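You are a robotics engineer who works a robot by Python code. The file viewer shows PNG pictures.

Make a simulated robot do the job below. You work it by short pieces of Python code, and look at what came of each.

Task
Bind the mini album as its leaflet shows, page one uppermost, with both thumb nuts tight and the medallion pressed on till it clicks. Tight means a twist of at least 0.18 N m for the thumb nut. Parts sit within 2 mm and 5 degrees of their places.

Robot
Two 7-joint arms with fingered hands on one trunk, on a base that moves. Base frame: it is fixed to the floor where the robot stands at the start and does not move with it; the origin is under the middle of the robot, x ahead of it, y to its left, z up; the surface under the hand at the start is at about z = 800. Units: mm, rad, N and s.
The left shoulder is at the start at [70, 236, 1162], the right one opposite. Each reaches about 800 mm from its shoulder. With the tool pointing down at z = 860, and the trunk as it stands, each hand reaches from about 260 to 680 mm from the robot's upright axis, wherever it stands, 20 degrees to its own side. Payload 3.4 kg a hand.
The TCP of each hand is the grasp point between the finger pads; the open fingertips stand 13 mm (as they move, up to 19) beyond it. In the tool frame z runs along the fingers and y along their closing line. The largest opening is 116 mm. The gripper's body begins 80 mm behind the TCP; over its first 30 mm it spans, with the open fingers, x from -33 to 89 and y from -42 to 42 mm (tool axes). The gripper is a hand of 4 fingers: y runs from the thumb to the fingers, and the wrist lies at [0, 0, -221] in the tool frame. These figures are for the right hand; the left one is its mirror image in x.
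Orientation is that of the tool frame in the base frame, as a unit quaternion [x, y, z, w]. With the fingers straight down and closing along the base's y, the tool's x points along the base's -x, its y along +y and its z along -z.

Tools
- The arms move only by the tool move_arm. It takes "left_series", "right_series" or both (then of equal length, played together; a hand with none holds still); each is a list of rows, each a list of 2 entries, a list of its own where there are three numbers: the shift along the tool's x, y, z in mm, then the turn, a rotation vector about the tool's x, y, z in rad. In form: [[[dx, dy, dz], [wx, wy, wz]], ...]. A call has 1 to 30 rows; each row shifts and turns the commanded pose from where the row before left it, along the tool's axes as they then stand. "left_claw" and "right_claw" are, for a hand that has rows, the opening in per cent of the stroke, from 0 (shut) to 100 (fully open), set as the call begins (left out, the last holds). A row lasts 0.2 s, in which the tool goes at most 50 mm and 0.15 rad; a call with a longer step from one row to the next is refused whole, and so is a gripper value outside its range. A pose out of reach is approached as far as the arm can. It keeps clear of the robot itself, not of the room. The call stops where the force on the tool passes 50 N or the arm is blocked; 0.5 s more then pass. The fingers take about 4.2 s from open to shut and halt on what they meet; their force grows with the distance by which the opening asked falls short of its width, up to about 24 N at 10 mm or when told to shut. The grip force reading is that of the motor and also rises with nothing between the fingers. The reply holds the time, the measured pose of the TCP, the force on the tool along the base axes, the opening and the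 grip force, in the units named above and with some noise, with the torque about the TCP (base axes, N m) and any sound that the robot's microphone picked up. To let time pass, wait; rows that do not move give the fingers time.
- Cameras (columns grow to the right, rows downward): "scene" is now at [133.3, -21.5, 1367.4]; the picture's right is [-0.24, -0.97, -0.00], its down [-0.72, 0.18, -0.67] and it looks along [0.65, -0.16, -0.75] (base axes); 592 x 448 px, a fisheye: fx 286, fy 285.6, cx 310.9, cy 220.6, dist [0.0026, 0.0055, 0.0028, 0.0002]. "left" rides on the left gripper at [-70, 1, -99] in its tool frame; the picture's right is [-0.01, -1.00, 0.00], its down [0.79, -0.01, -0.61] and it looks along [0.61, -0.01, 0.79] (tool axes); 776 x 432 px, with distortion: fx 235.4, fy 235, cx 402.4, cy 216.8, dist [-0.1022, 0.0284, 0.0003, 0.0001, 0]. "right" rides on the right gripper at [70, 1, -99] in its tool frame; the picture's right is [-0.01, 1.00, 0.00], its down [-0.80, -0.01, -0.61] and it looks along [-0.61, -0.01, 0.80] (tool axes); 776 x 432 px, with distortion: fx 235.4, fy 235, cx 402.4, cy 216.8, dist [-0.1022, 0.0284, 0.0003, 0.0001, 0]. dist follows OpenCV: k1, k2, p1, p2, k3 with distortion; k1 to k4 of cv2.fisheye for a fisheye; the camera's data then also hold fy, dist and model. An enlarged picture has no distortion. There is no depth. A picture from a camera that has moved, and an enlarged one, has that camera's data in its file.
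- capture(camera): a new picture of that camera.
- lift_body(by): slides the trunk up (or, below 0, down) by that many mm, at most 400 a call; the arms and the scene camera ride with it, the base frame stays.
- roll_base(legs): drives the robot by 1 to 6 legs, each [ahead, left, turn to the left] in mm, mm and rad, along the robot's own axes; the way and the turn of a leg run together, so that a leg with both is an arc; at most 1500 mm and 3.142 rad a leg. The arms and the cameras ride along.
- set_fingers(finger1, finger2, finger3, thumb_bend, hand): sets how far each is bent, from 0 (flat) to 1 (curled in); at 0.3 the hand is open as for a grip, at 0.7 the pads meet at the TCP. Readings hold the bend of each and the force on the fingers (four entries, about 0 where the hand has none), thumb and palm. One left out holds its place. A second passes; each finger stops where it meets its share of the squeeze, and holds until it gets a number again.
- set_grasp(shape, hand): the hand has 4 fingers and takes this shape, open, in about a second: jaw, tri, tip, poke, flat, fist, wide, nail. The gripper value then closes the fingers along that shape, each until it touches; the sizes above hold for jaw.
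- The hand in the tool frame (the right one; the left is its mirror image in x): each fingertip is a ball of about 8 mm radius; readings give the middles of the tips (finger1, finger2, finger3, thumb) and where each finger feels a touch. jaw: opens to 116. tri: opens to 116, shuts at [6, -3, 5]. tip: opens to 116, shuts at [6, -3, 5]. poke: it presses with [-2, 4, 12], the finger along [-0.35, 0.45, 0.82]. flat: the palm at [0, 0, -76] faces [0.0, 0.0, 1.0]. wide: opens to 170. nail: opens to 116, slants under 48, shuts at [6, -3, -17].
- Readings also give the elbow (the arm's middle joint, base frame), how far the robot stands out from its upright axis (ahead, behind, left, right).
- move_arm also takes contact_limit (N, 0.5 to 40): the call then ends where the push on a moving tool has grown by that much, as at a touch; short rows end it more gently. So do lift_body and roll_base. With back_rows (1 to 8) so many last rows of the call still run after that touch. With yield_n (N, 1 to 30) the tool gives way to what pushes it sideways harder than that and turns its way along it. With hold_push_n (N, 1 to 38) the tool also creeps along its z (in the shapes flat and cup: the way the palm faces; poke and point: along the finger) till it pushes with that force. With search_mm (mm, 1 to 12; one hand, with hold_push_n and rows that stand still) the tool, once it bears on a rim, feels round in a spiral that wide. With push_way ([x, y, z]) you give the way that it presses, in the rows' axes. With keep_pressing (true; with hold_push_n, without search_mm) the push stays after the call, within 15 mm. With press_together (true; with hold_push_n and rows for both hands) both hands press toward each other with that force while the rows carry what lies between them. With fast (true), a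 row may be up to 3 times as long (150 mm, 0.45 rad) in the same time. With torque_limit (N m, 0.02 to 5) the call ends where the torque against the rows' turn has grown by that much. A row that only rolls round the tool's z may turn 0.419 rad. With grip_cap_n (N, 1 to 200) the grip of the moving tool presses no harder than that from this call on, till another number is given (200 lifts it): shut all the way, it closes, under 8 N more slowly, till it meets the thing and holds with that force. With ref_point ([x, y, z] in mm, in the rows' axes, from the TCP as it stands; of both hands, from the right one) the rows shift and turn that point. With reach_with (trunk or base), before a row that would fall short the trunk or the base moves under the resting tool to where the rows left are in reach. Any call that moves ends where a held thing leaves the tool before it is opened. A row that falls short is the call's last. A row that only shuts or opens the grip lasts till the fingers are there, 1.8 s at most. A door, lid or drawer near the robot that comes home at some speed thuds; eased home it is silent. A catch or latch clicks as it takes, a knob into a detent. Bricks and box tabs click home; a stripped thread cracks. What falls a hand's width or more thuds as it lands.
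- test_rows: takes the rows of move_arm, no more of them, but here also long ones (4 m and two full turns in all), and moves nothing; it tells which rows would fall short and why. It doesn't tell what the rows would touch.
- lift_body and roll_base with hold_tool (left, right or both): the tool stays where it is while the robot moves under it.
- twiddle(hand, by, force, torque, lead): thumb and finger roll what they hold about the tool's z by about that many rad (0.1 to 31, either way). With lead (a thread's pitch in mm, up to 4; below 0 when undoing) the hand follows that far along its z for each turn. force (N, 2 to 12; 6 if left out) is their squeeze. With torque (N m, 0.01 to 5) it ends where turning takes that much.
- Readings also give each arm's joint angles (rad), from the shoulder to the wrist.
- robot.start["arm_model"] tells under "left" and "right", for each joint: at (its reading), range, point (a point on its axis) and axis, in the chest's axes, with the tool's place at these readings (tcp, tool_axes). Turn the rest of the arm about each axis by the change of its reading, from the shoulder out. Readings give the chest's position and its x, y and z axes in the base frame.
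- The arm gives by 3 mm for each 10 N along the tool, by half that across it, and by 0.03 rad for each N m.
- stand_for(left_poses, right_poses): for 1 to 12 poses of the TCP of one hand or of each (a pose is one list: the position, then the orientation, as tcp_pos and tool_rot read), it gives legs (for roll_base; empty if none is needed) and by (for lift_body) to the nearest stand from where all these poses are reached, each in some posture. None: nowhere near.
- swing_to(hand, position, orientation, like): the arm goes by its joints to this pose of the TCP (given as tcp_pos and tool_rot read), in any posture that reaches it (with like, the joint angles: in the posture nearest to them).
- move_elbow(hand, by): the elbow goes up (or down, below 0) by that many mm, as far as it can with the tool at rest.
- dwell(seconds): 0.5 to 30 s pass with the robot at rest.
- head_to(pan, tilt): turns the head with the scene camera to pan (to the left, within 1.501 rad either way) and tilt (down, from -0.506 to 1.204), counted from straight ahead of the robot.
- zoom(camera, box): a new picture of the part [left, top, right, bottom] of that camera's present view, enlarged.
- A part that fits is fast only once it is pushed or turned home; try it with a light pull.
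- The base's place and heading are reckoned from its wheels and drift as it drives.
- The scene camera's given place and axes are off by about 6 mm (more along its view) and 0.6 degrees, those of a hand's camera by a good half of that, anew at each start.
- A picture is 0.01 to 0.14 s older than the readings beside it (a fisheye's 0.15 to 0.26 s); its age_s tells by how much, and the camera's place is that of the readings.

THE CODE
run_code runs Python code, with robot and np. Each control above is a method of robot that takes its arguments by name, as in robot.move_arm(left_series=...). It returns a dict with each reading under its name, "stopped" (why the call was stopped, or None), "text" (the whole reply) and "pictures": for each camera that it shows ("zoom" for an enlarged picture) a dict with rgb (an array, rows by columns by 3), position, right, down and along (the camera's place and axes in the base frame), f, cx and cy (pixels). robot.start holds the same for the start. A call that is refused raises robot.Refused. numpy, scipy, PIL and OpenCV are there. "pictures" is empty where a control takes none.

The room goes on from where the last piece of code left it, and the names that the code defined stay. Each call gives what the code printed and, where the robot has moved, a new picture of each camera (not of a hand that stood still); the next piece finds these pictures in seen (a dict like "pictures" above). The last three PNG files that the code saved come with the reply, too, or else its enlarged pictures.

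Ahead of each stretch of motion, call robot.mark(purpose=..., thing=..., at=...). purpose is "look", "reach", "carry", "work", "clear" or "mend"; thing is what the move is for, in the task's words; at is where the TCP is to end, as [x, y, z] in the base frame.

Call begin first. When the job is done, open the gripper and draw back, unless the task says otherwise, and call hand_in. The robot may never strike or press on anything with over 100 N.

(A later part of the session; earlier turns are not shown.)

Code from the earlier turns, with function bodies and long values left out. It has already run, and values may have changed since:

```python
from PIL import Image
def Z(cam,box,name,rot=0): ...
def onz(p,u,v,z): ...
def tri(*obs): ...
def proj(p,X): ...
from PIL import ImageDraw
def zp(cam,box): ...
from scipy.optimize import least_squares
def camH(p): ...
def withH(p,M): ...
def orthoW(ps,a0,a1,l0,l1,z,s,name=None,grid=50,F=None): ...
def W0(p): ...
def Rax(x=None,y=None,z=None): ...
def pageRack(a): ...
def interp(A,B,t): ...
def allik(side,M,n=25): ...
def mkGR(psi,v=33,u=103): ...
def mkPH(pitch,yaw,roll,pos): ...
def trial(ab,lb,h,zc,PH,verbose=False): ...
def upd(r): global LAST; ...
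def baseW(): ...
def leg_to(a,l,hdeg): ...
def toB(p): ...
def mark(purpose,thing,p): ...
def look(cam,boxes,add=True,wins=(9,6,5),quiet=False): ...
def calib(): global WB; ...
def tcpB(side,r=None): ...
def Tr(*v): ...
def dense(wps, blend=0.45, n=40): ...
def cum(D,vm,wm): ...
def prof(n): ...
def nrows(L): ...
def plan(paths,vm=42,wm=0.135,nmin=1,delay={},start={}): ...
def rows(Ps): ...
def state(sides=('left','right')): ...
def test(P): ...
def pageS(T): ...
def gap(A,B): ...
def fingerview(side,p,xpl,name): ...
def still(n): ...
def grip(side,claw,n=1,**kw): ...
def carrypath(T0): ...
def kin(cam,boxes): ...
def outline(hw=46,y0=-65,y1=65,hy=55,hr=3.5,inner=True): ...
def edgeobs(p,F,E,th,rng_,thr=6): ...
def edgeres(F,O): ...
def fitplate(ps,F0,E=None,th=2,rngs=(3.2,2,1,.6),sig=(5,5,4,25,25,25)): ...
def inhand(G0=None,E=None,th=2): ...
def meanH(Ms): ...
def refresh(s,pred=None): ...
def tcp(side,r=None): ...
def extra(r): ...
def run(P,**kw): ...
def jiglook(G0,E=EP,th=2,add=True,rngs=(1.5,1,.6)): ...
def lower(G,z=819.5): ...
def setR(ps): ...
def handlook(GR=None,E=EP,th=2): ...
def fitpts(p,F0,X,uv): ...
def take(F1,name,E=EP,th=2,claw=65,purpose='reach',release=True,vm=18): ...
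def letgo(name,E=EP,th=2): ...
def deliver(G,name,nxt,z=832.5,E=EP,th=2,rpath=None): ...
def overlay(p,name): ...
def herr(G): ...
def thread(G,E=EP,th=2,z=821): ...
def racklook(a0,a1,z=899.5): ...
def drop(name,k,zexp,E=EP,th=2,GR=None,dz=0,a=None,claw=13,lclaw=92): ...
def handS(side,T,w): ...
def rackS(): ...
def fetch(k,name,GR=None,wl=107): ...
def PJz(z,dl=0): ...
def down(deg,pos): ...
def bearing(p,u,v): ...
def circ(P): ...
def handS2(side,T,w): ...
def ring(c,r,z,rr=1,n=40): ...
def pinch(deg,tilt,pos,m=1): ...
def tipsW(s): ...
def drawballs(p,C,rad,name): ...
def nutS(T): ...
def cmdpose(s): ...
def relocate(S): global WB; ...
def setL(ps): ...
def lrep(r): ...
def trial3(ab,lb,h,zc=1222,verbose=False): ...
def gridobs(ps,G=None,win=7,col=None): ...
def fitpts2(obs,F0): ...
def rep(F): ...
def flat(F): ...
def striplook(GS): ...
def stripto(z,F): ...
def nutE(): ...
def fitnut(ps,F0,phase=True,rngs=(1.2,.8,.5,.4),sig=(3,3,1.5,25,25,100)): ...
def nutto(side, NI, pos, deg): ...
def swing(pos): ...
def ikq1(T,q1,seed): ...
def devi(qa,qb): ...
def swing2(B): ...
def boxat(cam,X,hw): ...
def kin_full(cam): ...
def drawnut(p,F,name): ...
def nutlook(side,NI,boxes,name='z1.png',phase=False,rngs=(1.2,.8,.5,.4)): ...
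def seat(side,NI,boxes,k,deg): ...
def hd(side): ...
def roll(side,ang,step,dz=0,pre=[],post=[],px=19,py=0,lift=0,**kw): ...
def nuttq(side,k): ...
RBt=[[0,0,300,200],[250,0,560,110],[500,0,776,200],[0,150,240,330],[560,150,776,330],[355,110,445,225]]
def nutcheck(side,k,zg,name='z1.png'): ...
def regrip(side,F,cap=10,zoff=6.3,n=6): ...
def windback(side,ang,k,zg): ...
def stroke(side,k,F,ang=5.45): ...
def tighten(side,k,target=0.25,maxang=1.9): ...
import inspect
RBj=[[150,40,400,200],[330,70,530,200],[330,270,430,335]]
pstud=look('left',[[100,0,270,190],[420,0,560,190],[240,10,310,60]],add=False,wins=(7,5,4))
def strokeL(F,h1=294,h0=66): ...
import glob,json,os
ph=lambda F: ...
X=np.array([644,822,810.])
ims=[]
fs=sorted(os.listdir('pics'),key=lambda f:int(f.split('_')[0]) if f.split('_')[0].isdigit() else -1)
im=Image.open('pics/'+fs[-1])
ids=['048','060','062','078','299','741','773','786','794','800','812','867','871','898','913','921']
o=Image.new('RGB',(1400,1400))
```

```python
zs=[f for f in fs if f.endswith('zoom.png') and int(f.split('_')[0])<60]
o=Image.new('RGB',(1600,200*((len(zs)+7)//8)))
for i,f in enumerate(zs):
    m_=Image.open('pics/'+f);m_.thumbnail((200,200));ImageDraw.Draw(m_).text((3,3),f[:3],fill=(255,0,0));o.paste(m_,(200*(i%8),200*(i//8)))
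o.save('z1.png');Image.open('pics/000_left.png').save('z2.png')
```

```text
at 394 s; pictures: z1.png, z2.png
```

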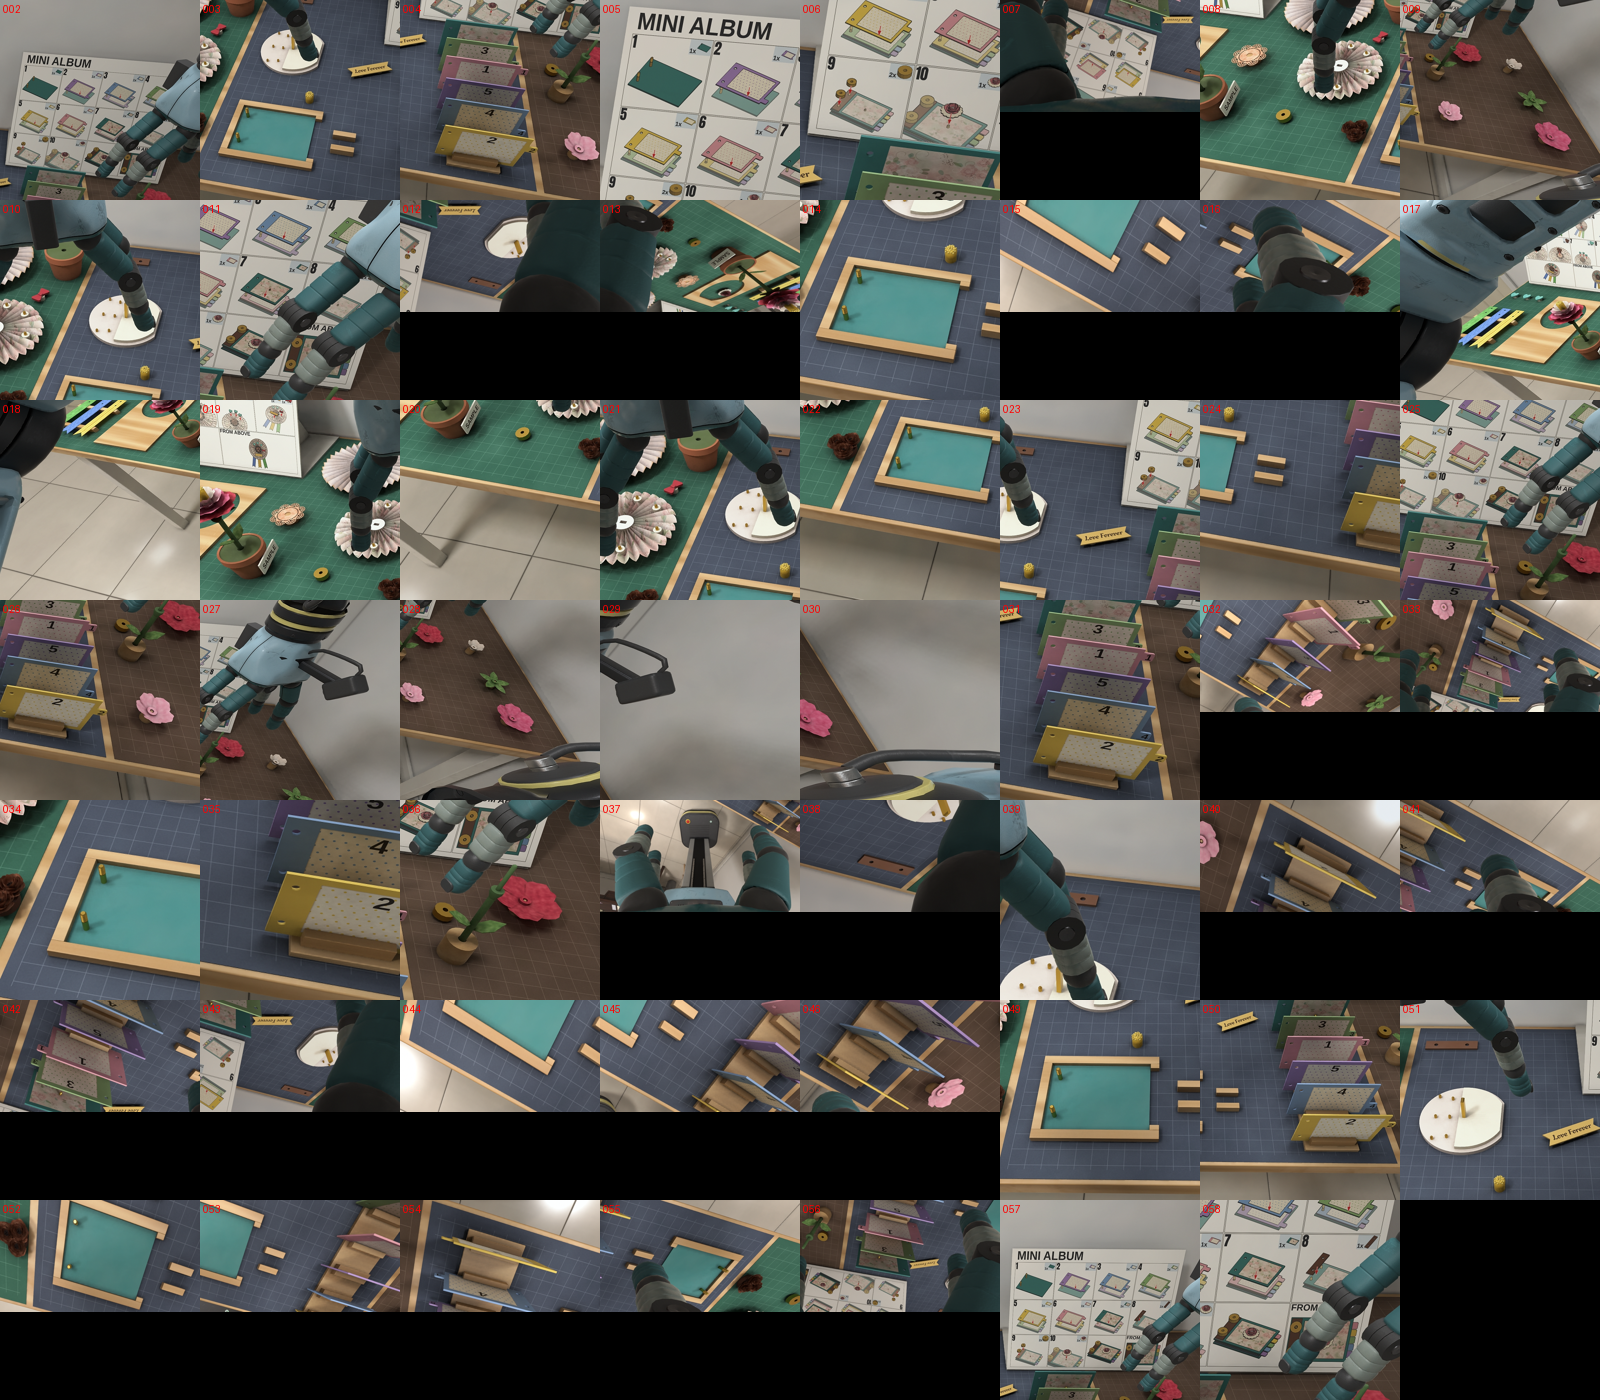

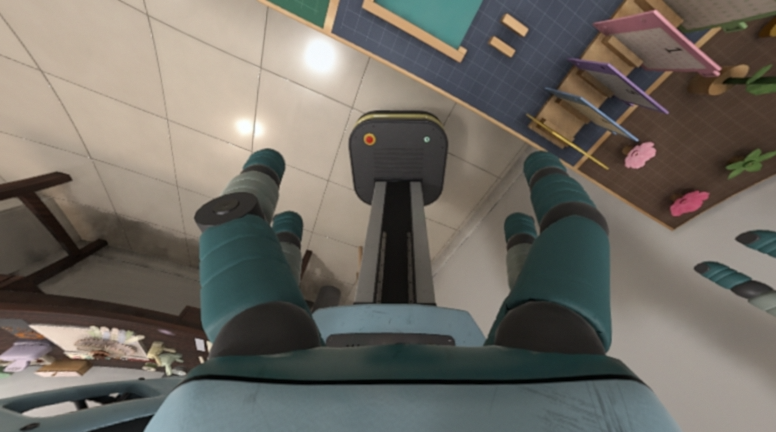

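```python
m_=Image.open('pics/013_zoom.png');m_.rotate(180).save('z1.png');m_.crop((430,300,570,420)).rotate(180).resize((840,720),Image.LANCZOS).save('z2.png')
```

```text
at 394 s; pictures: z1.png, z2.png
```

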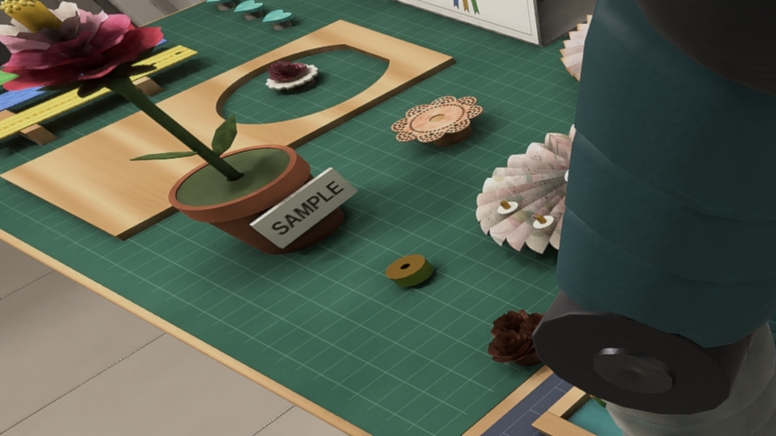

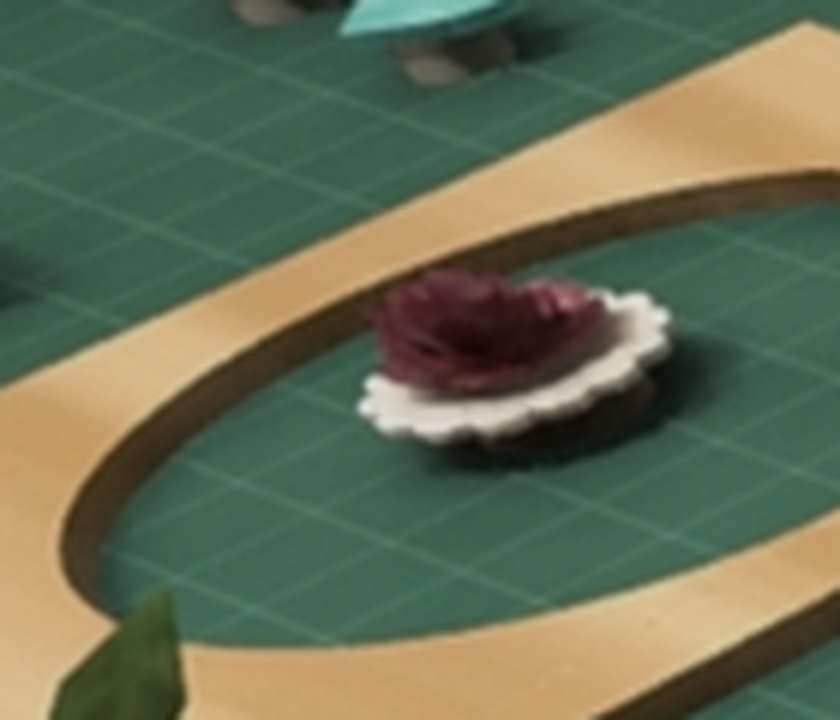

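```python
mark('clear','thumb nut',[492,250,880])
r=upd(robot.move_arm(left_series=still(1),left_claw=30));extra(r);refresh('left')
Fx=nutcheck('left',0,827.5);print(ph(Fx))
T0=cmdpose('left');G=down(180,[644,822,885])
wp=[Tr(0,0,30)@T0,down(110,[505,275,900]),down(140,[600,410,935]),down(170,[668,600,935]),down(180,[655,770,915]),G]
P=plan({'left':wp},start={'left':T0});test(P);print(len(P['left']))
FLW=np.vstack([ring((513,600),50,z,5) for z in(950,970,990)]+[ring((513,600),45,z,5) for z in(850,)])
print(min(gap(handS2('left',T,36),FLW) for T in P['left']))
```

```text
left 65 0.054 dpos [-3.17  0.32  0.2 ] drot [ 0.02  0.08 -0.05]
plate fit n 136 inl 136 med 0.018 d [ 0.01  0.07  0.13 -0.03  0.08  0.02]
nut [494.11 228.88 827.63] in tool [-19.2    1.36   5.76] tool z [-0.69  0.37]
0.0
every row is in reach
left fingertips at the last pose, as now bent (base frame): [[965.0, 484.0, 880.0], [930.0, 500.0, 880.0], [908.0, 454.0, 880.0], [943.0, 438.0, 880.0]]
19
57.00129428385455
at 395 s; pictures: scene, left, z1.png
```

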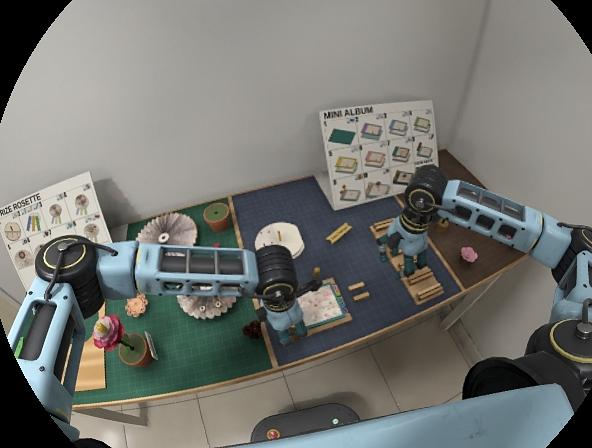

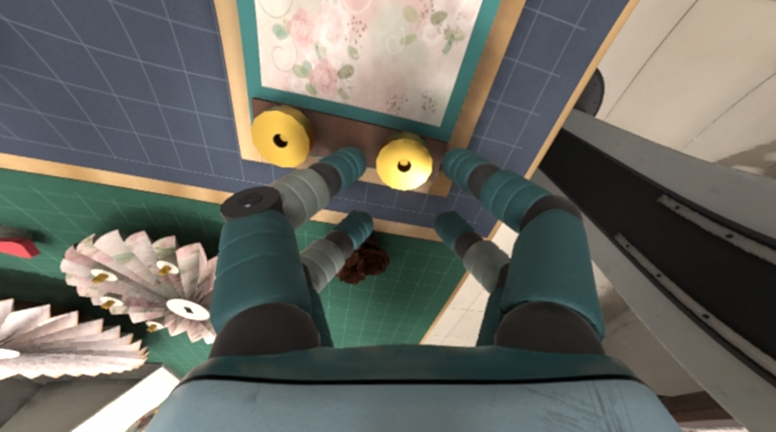

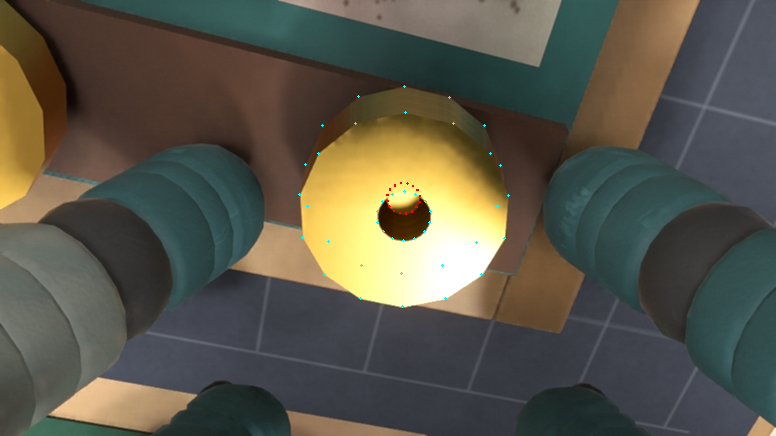

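```python
ps=look('left',RBt[:-1],add=False,wins=(7,5,4))
pf=robot.capture(camera='left')['pictures']['left'];print(proj(withH(pf,camH(ps[0])),[522,162,820]))
pr=look('right',RBj[:2]+[[358,272,390,296],[330,245,430,335]],add=False,wins=(7,5,4));pStR=pr[2]
Image.fromarray(np.asarray(pr[2]['rgb']).astype(np.uint8)).save('z1.png');Image.fromarray(np.asarray(pr[3]['rgb']).astype(np.uint8)).save('z2.png')
psn=look('scene',[[230,170,400,300],[260,280,420,370],[300,295,335,320]],add=False,wins=(9,6,5));pStS=psn[-1]
Image.fromarray(np.asarray(pStS['rgb']).astype(np.uint8)).save('z3.png')
```

```text
left 60 0.058 dpos [-3.16  0.3   0.21] drot [ 0.02  0.08 -0.05]
[369.71 -38.68]
right 101 0.06 dpos [ 0.08  0.05 -1.08] drot [-0.04  0.06 -0.15]
scene 409 0.078 dpos [-1.01  0.63  0.2 ] drot [ 0.06 -0.02 -0.06]
at 395 s; pictures: z1.png, z2.png, z3.png
```

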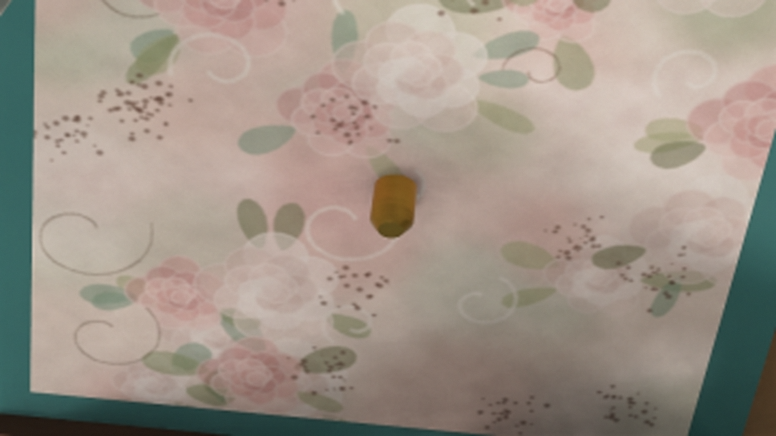

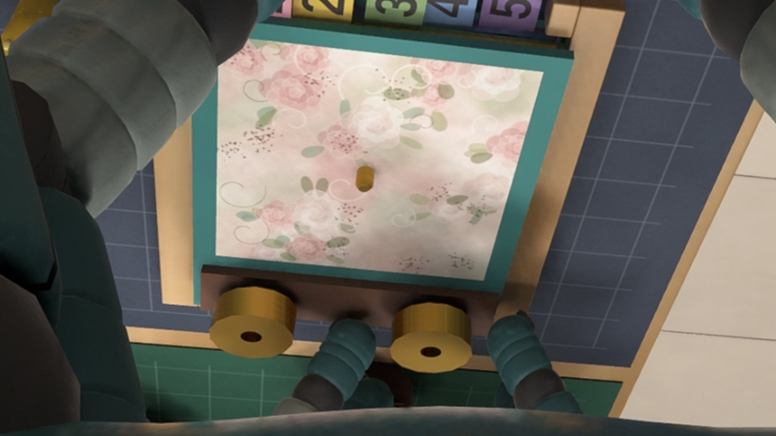

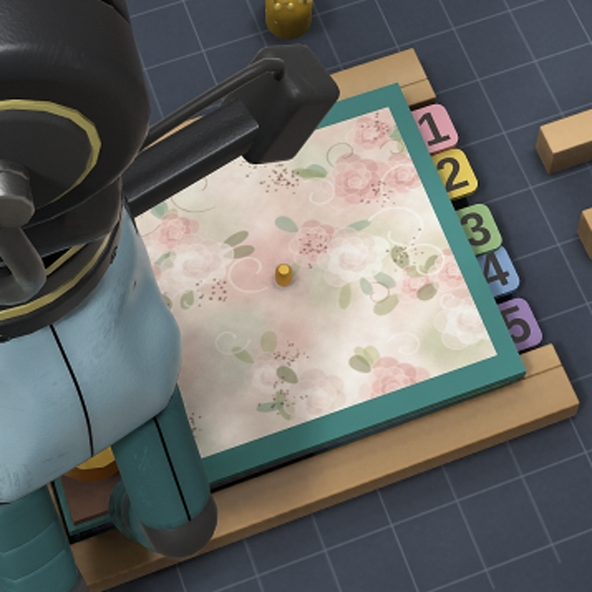

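```python
print('stud top',tri((pStR,391.5,229),(pStS,283.7,269.7)),tri((pStR,391.5,229),(pstud[-1],351,225)))
psn=look('scene',[[230,170,400,300],[260,280,420,370],[325,275,355,320]],add=False,wins=(9,6,5))
orthoW(psn[-1:],460,590,60,130,808,8,'z1.png',grid=10)
pr=look('right',RBj[:2]+[[352,232,425,262]],add=False,wins=(7,5,4));Image.fromarray(np.asarray(pr[-1]['rgb']).astype(np.uint8)).rotate(180).resize((1552,872),Image.LANCZOS).save('z2.png')
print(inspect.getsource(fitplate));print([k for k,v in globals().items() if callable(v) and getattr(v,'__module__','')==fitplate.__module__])
```

```text
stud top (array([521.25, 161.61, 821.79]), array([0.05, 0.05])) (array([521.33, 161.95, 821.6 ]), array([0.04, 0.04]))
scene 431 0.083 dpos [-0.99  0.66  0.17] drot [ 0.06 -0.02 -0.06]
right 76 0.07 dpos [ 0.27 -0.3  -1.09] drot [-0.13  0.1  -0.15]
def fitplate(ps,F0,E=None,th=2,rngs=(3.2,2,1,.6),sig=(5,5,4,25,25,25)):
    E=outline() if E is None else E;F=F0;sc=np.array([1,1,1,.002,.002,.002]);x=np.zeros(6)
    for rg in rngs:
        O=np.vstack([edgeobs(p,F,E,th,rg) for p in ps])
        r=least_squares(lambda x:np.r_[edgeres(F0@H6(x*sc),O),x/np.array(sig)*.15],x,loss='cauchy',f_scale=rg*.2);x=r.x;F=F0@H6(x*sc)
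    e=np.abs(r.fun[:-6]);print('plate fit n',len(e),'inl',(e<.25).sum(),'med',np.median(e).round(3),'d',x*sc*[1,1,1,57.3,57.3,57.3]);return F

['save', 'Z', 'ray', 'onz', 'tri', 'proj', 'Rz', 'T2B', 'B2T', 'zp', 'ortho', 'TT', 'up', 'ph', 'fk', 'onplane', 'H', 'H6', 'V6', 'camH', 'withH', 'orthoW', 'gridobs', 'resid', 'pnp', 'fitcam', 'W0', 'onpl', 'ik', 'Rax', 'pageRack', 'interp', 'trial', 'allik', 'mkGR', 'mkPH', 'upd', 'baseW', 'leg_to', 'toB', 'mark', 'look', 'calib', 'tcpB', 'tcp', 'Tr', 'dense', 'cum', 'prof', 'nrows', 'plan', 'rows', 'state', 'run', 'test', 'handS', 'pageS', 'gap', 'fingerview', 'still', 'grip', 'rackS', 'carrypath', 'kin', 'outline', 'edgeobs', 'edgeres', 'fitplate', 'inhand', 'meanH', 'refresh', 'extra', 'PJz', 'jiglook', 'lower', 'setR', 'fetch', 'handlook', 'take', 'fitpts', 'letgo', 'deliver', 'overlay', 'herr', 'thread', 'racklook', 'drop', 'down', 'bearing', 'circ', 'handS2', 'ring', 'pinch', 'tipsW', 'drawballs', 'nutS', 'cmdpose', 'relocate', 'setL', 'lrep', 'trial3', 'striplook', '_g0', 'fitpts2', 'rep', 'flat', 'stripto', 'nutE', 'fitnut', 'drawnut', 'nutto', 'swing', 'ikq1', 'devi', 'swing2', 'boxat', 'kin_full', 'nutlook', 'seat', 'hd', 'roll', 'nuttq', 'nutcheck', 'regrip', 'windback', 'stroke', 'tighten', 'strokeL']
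at 395 s; pictures: z1.png, z2.png
```

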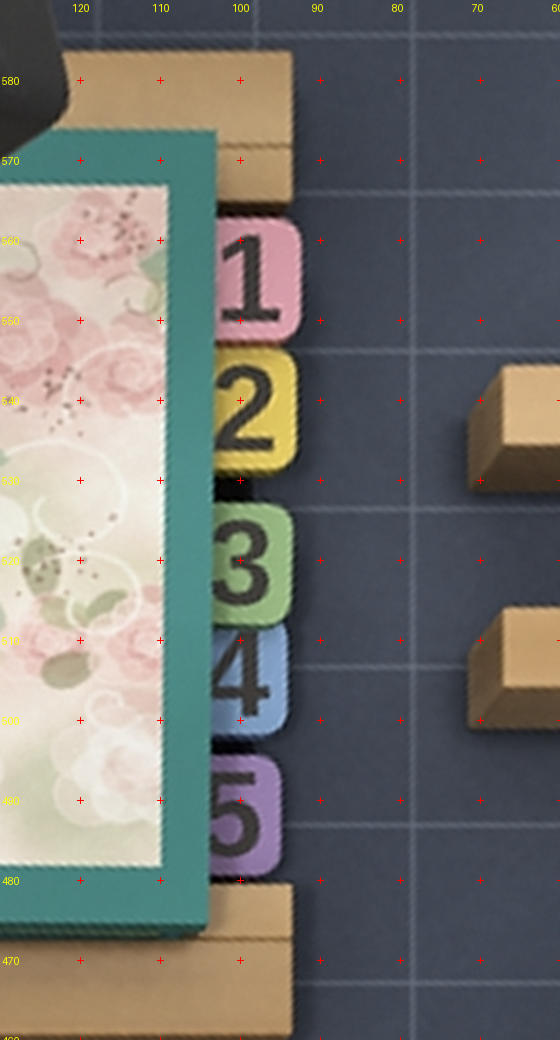

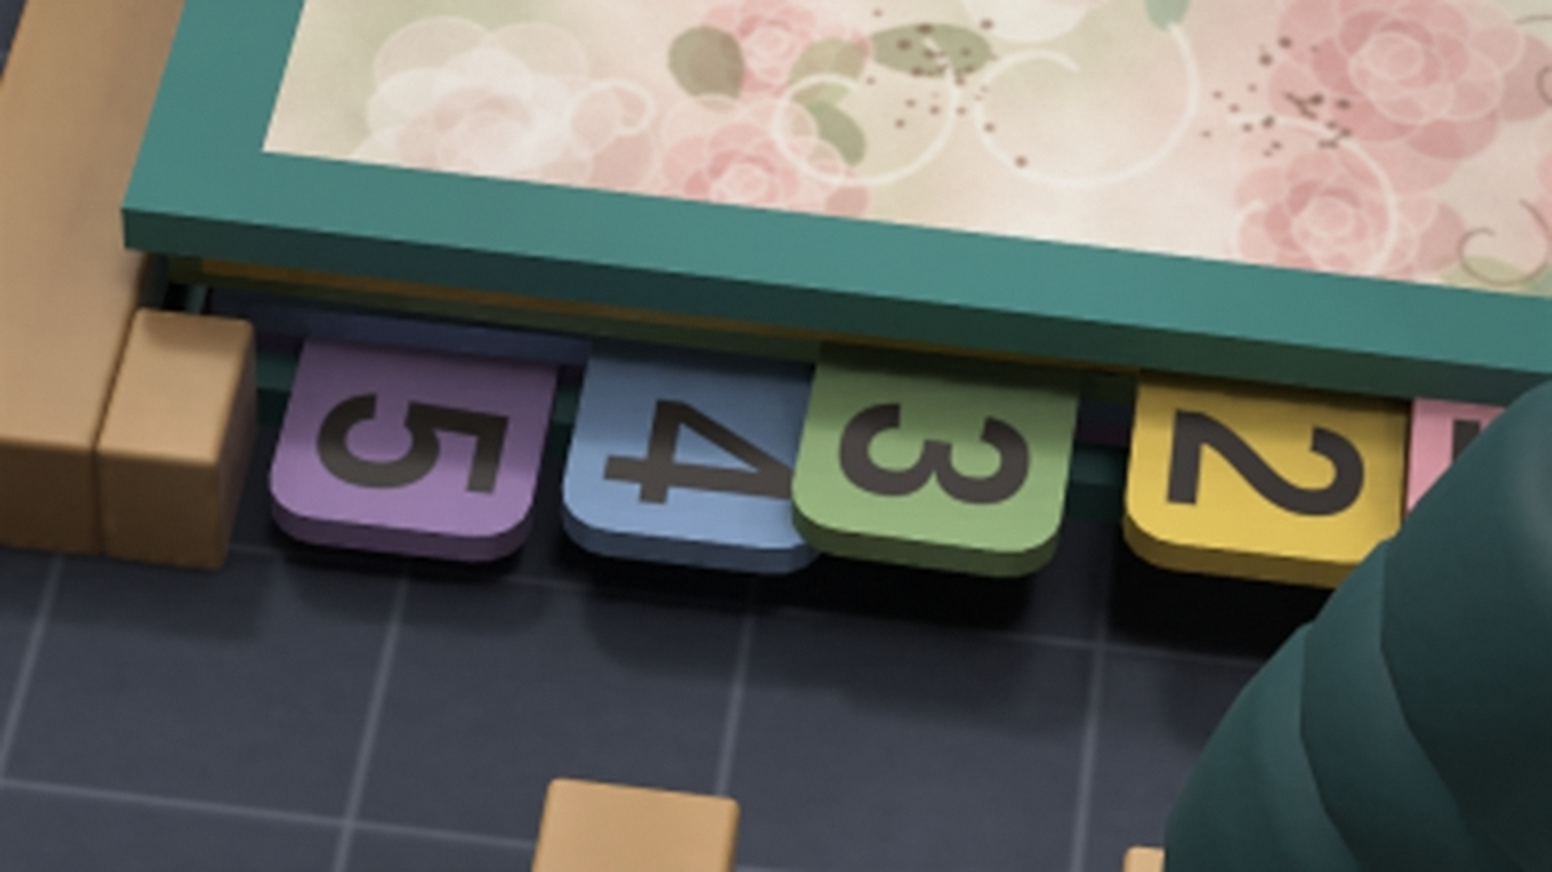

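```python
STUD=np.array([521.25,161.65,821.7])
mark('reach','medallion',G[:3,3]);r=run(P)
```

```text
left 18 rows; err [-0.98 -0.37  0.01 -0.01 -0.04  0.03]
left pos [644.98 821.63 884.99] z [ 0.  0. -1.] x [-1.  0. -0.] w 35.0 gf 0.1 F [-0.49 -0.13 -0.5 ] ff [0.0, 0.0, 0.1, 0.0, 0.0, 0.0] q [ 1.44  1.28 -1.79  1.11 -1.45  1.24 -1.64]
at 400 s; pictures: scene, left, 1341_zoom.png
```

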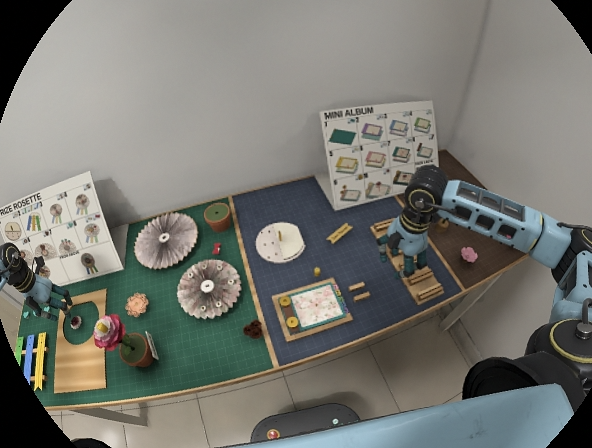

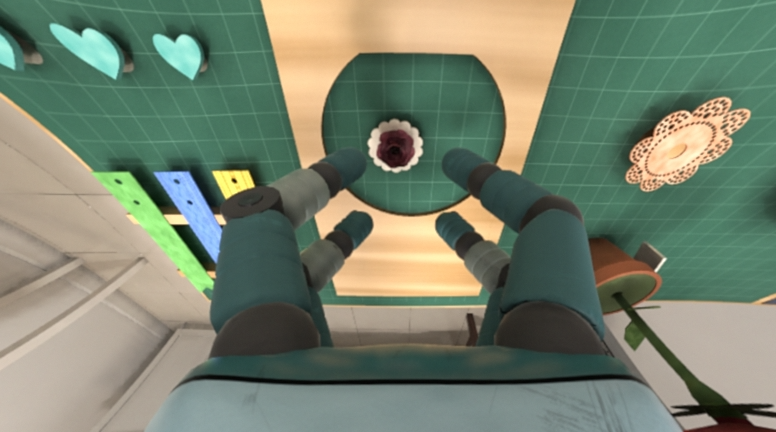

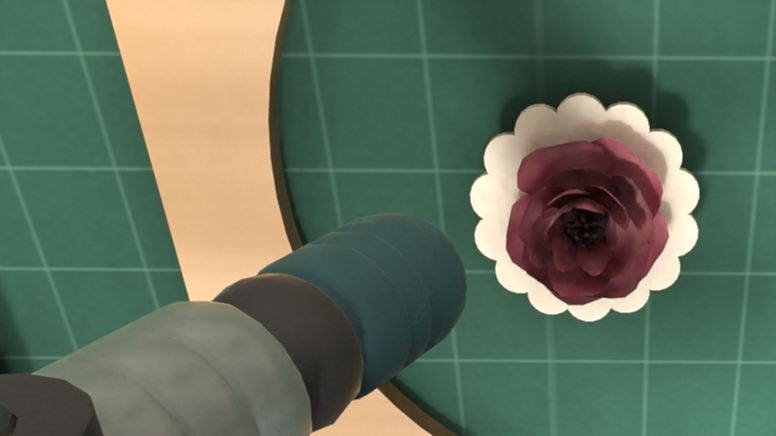

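```python
LBm=[[60,0,300,170],[320,45,510,215],[530,0,776,230],[360,112,432,180]]
pm=look('left',LBm,add=False,wins=(9,6,5));setL(pm);Image.fromarray(np.asarray(pm[-1]['rgb']).astype(np.uint8)).save('z1.png')
pms=look('scene',[[100,280,260,390],[20,280,120,400],[55,300,100,350],[64,311,88,334]],add=False,wins=(9,6,5));Image.fromarray(np.asarray(pms[-1]['rgb']).astype(np.uint8)).resize((1184,1184),Image.LANCZOS).save('z2.png')
q=zp('scene',[405,160,440,190]);Image.fromarray(np.asarray(q['rgb']).astype(np.uint8)).resize((1184,1184),Image.LANCZOS).save('z3.png')
```

```text
left 162 0.098 dpos [-1.92  0.14 -0.35] drot [-0.01  0.07 -0.01]
scene 554 0.312 dpos [-1.52  0.17 -0.04] drot [ 0.08 -0.07 -0.07]
at 400 s; pictures: z1.png, z2.png, z3.png
```

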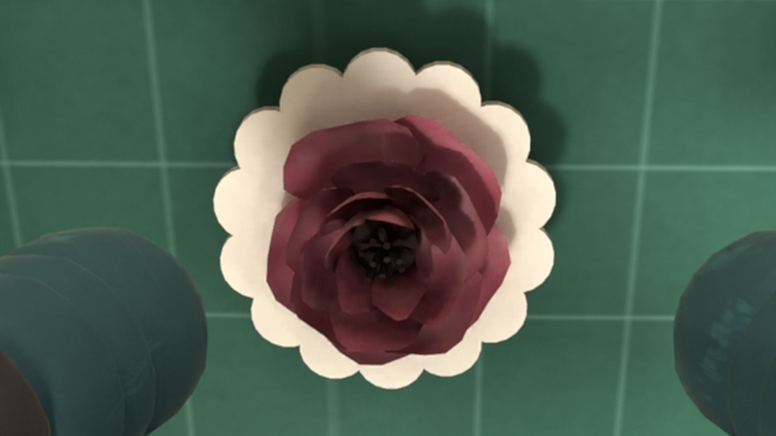

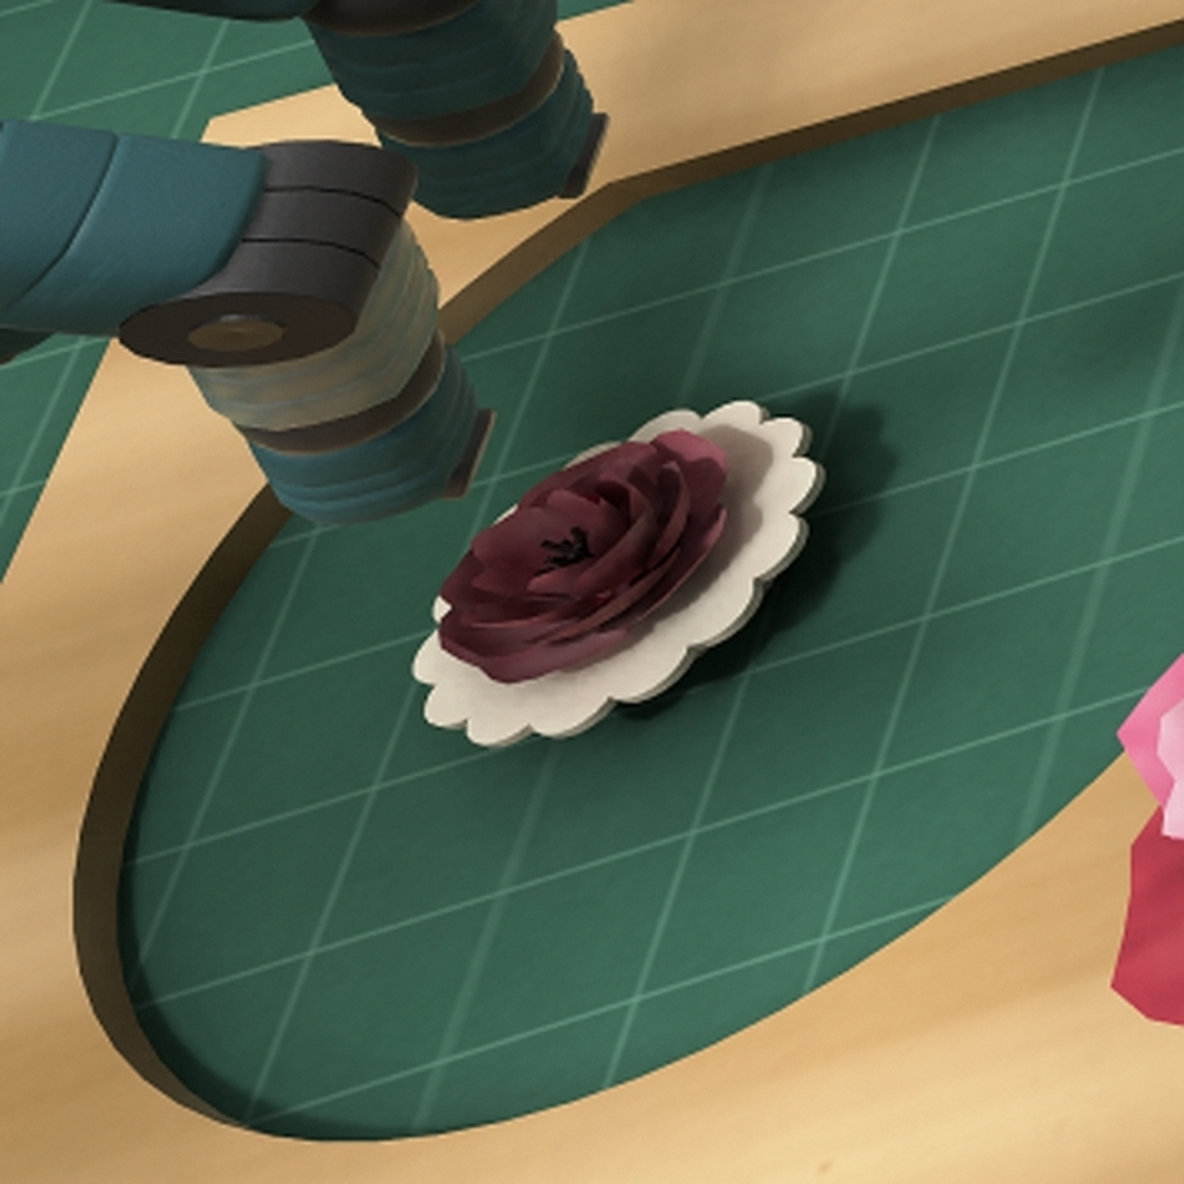

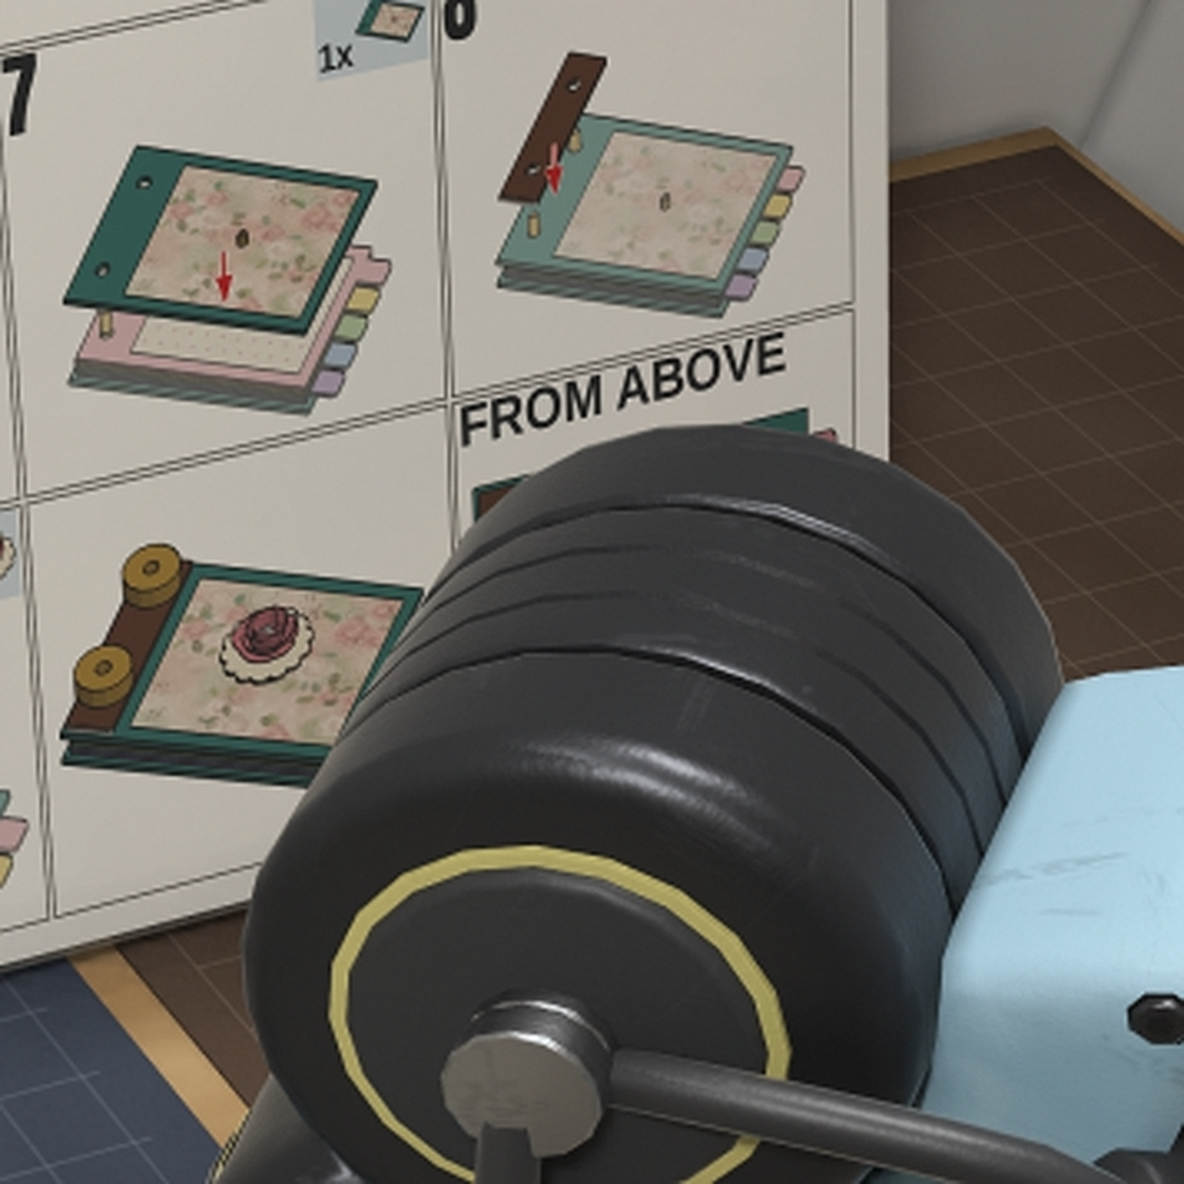

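```python
nl=[(343,73),(416,72),(481,105),(527,162),(541,228),(524,292),(481,342),(422,369),(358,371),(299,345),(253,298),(230,234),(238,167),(279,109)]
ns=[(u/2-.25,v/2-.25) for u,v in[(762,419),(794,455),(789,514),(753,578),(688,648),(609,698),(530,724),(467,719),(435,685)]]
def res(x):
    return np.r_[[np.linalg.norm(onz(pm[-1],u,v,x[2])[:2]-x[:2])-x[3] for u,v in nl],[np.linalg.norm(onz(pms[-1],u,v,x[2])[:2]-x[:2])-x[3] for u,v in ns]]
s=least_squares(res,[650,826,809,18]);print(s.x,np.abs(s.fun).max());MC=s.x
print('outer',[np.linalg.norm(onz(pm[-1],u,v,MC[2])[:2]-MC[:2]).round(2) for u,v in[(380,50),(555,196),(213,201),(391,389)]])
print('angles',[np.degrees(np.arctan2(*(onz(pm[-1],u,v,MC[2])[:2]-MC[:2])[::-1])).round(1)%(360/14) for u,v in nl])
print('rose centre',tri((pm[-1],384,250),(pms[-1],566/2,547/2)))
print('rose r',[np.linalg.norm(onz(pm[-1],u,v,817)[:2]-MC[:2]).round(1) for u,v in[(290,148),(410,115),(498,190),(510,255),(267,270),(440,353),(370,364)]])
print('hole',[onz(pm[1],*proj(pm[1],[x,y,800]),800) for x,y in[(650,826)]])
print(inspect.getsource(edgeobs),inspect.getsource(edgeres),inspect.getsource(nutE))
orthoW(pm[1:2],560,740,730,910,805,5,'z1.png',grid=20)
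```

```text
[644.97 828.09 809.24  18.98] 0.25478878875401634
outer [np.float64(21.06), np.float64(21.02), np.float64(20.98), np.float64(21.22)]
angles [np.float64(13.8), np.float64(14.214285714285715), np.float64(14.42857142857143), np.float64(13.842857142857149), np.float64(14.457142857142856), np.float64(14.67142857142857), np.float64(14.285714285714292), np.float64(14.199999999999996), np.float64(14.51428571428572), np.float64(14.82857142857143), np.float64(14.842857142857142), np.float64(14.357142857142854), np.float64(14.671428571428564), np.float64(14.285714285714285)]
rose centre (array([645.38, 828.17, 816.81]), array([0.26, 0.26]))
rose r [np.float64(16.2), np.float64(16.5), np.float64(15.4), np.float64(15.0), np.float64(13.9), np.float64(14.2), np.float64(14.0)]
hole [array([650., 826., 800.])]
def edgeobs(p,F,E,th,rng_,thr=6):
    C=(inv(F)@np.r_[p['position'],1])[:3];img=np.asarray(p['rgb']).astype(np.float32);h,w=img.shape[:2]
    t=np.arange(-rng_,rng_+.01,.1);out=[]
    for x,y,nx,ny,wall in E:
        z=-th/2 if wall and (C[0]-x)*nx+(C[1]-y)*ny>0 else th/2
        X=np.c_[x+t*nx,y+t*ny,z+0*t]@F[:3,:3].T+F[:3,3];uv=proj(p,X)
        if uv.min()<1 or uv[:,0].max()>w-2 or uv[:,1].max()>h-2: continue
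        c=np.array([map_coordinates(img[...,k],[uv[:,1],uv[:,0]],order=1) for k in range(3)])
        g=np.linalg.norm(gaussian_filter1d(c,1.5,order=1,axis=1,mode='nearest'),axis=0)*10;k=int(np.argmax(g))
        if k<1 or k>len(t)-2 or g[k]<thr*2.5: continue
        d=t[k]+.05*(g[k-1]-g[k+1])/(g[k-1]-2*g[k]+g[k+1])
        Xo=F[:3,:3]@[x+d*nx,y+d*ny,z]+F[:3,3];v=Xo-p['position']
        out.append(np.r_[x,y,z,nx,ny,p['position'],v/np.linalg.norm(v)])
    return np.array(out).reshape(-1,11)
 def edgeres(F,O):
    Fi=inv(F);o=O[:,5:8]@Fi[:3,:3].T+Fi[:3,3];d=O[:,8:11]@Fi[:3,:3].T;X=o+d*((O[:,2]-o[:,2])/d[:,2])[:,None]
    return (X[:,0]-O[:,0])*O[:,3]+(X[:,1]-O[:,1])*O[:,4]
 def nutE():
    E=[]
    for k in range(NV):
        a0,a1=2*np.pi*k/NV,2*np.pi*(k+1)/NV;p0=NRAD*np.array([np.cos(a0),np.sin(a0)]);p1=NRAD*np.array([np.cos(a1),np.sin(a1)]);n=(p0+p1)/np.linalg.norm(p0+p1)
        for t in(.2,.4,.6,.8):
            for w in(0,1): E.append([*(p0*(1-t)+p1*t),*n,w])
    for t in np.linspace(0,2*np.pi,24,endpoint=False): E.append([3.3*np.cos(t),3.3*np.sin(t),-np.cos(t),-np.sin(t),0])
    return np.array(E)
at 400 s; pictures: z1.png
```

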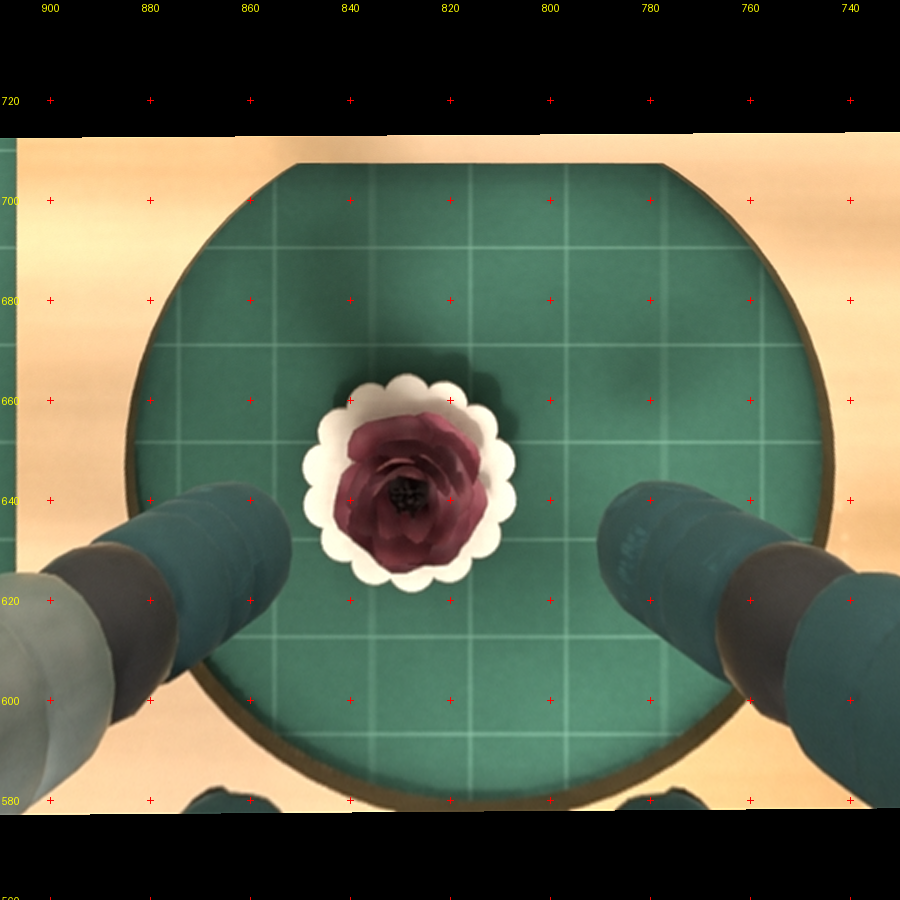

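```python
c=[f for f in sorted(os.listdir('pics')) if f.endswith('zoom.png') and 1051<int(f.split('_')[0])<1063];print([(f,Image.open('pics/'+f).size) for f in c])
m_=Image.open('pics/1061_zoom.png');m_.crop((365,180,535,345)).resize((1190,1155),Image.BICUBIC).save('z1.png')
m_.crop((30,230,380,430)).resize((1400,800),Image.BICUBIC).save('z3.png')
orthoW(pm[-1:],MC[0]-28,MC[0]+28,MC[1]-28,MC[1]+28,815,12,'z2.png',grid=0)
```

```text
[('1054_zoom.png', (776, 436)), ('1055_zoom.png', (776, 436)), ('1056_zoom.png', (776, 436)), ('1057_zoom.png', (776, 436)), ('1060_zoom.png', (592, 592)), ('1061_zoom.png', (592, 592))]
at 400 s; pictures: z1.png, z3.png, z2.png
```

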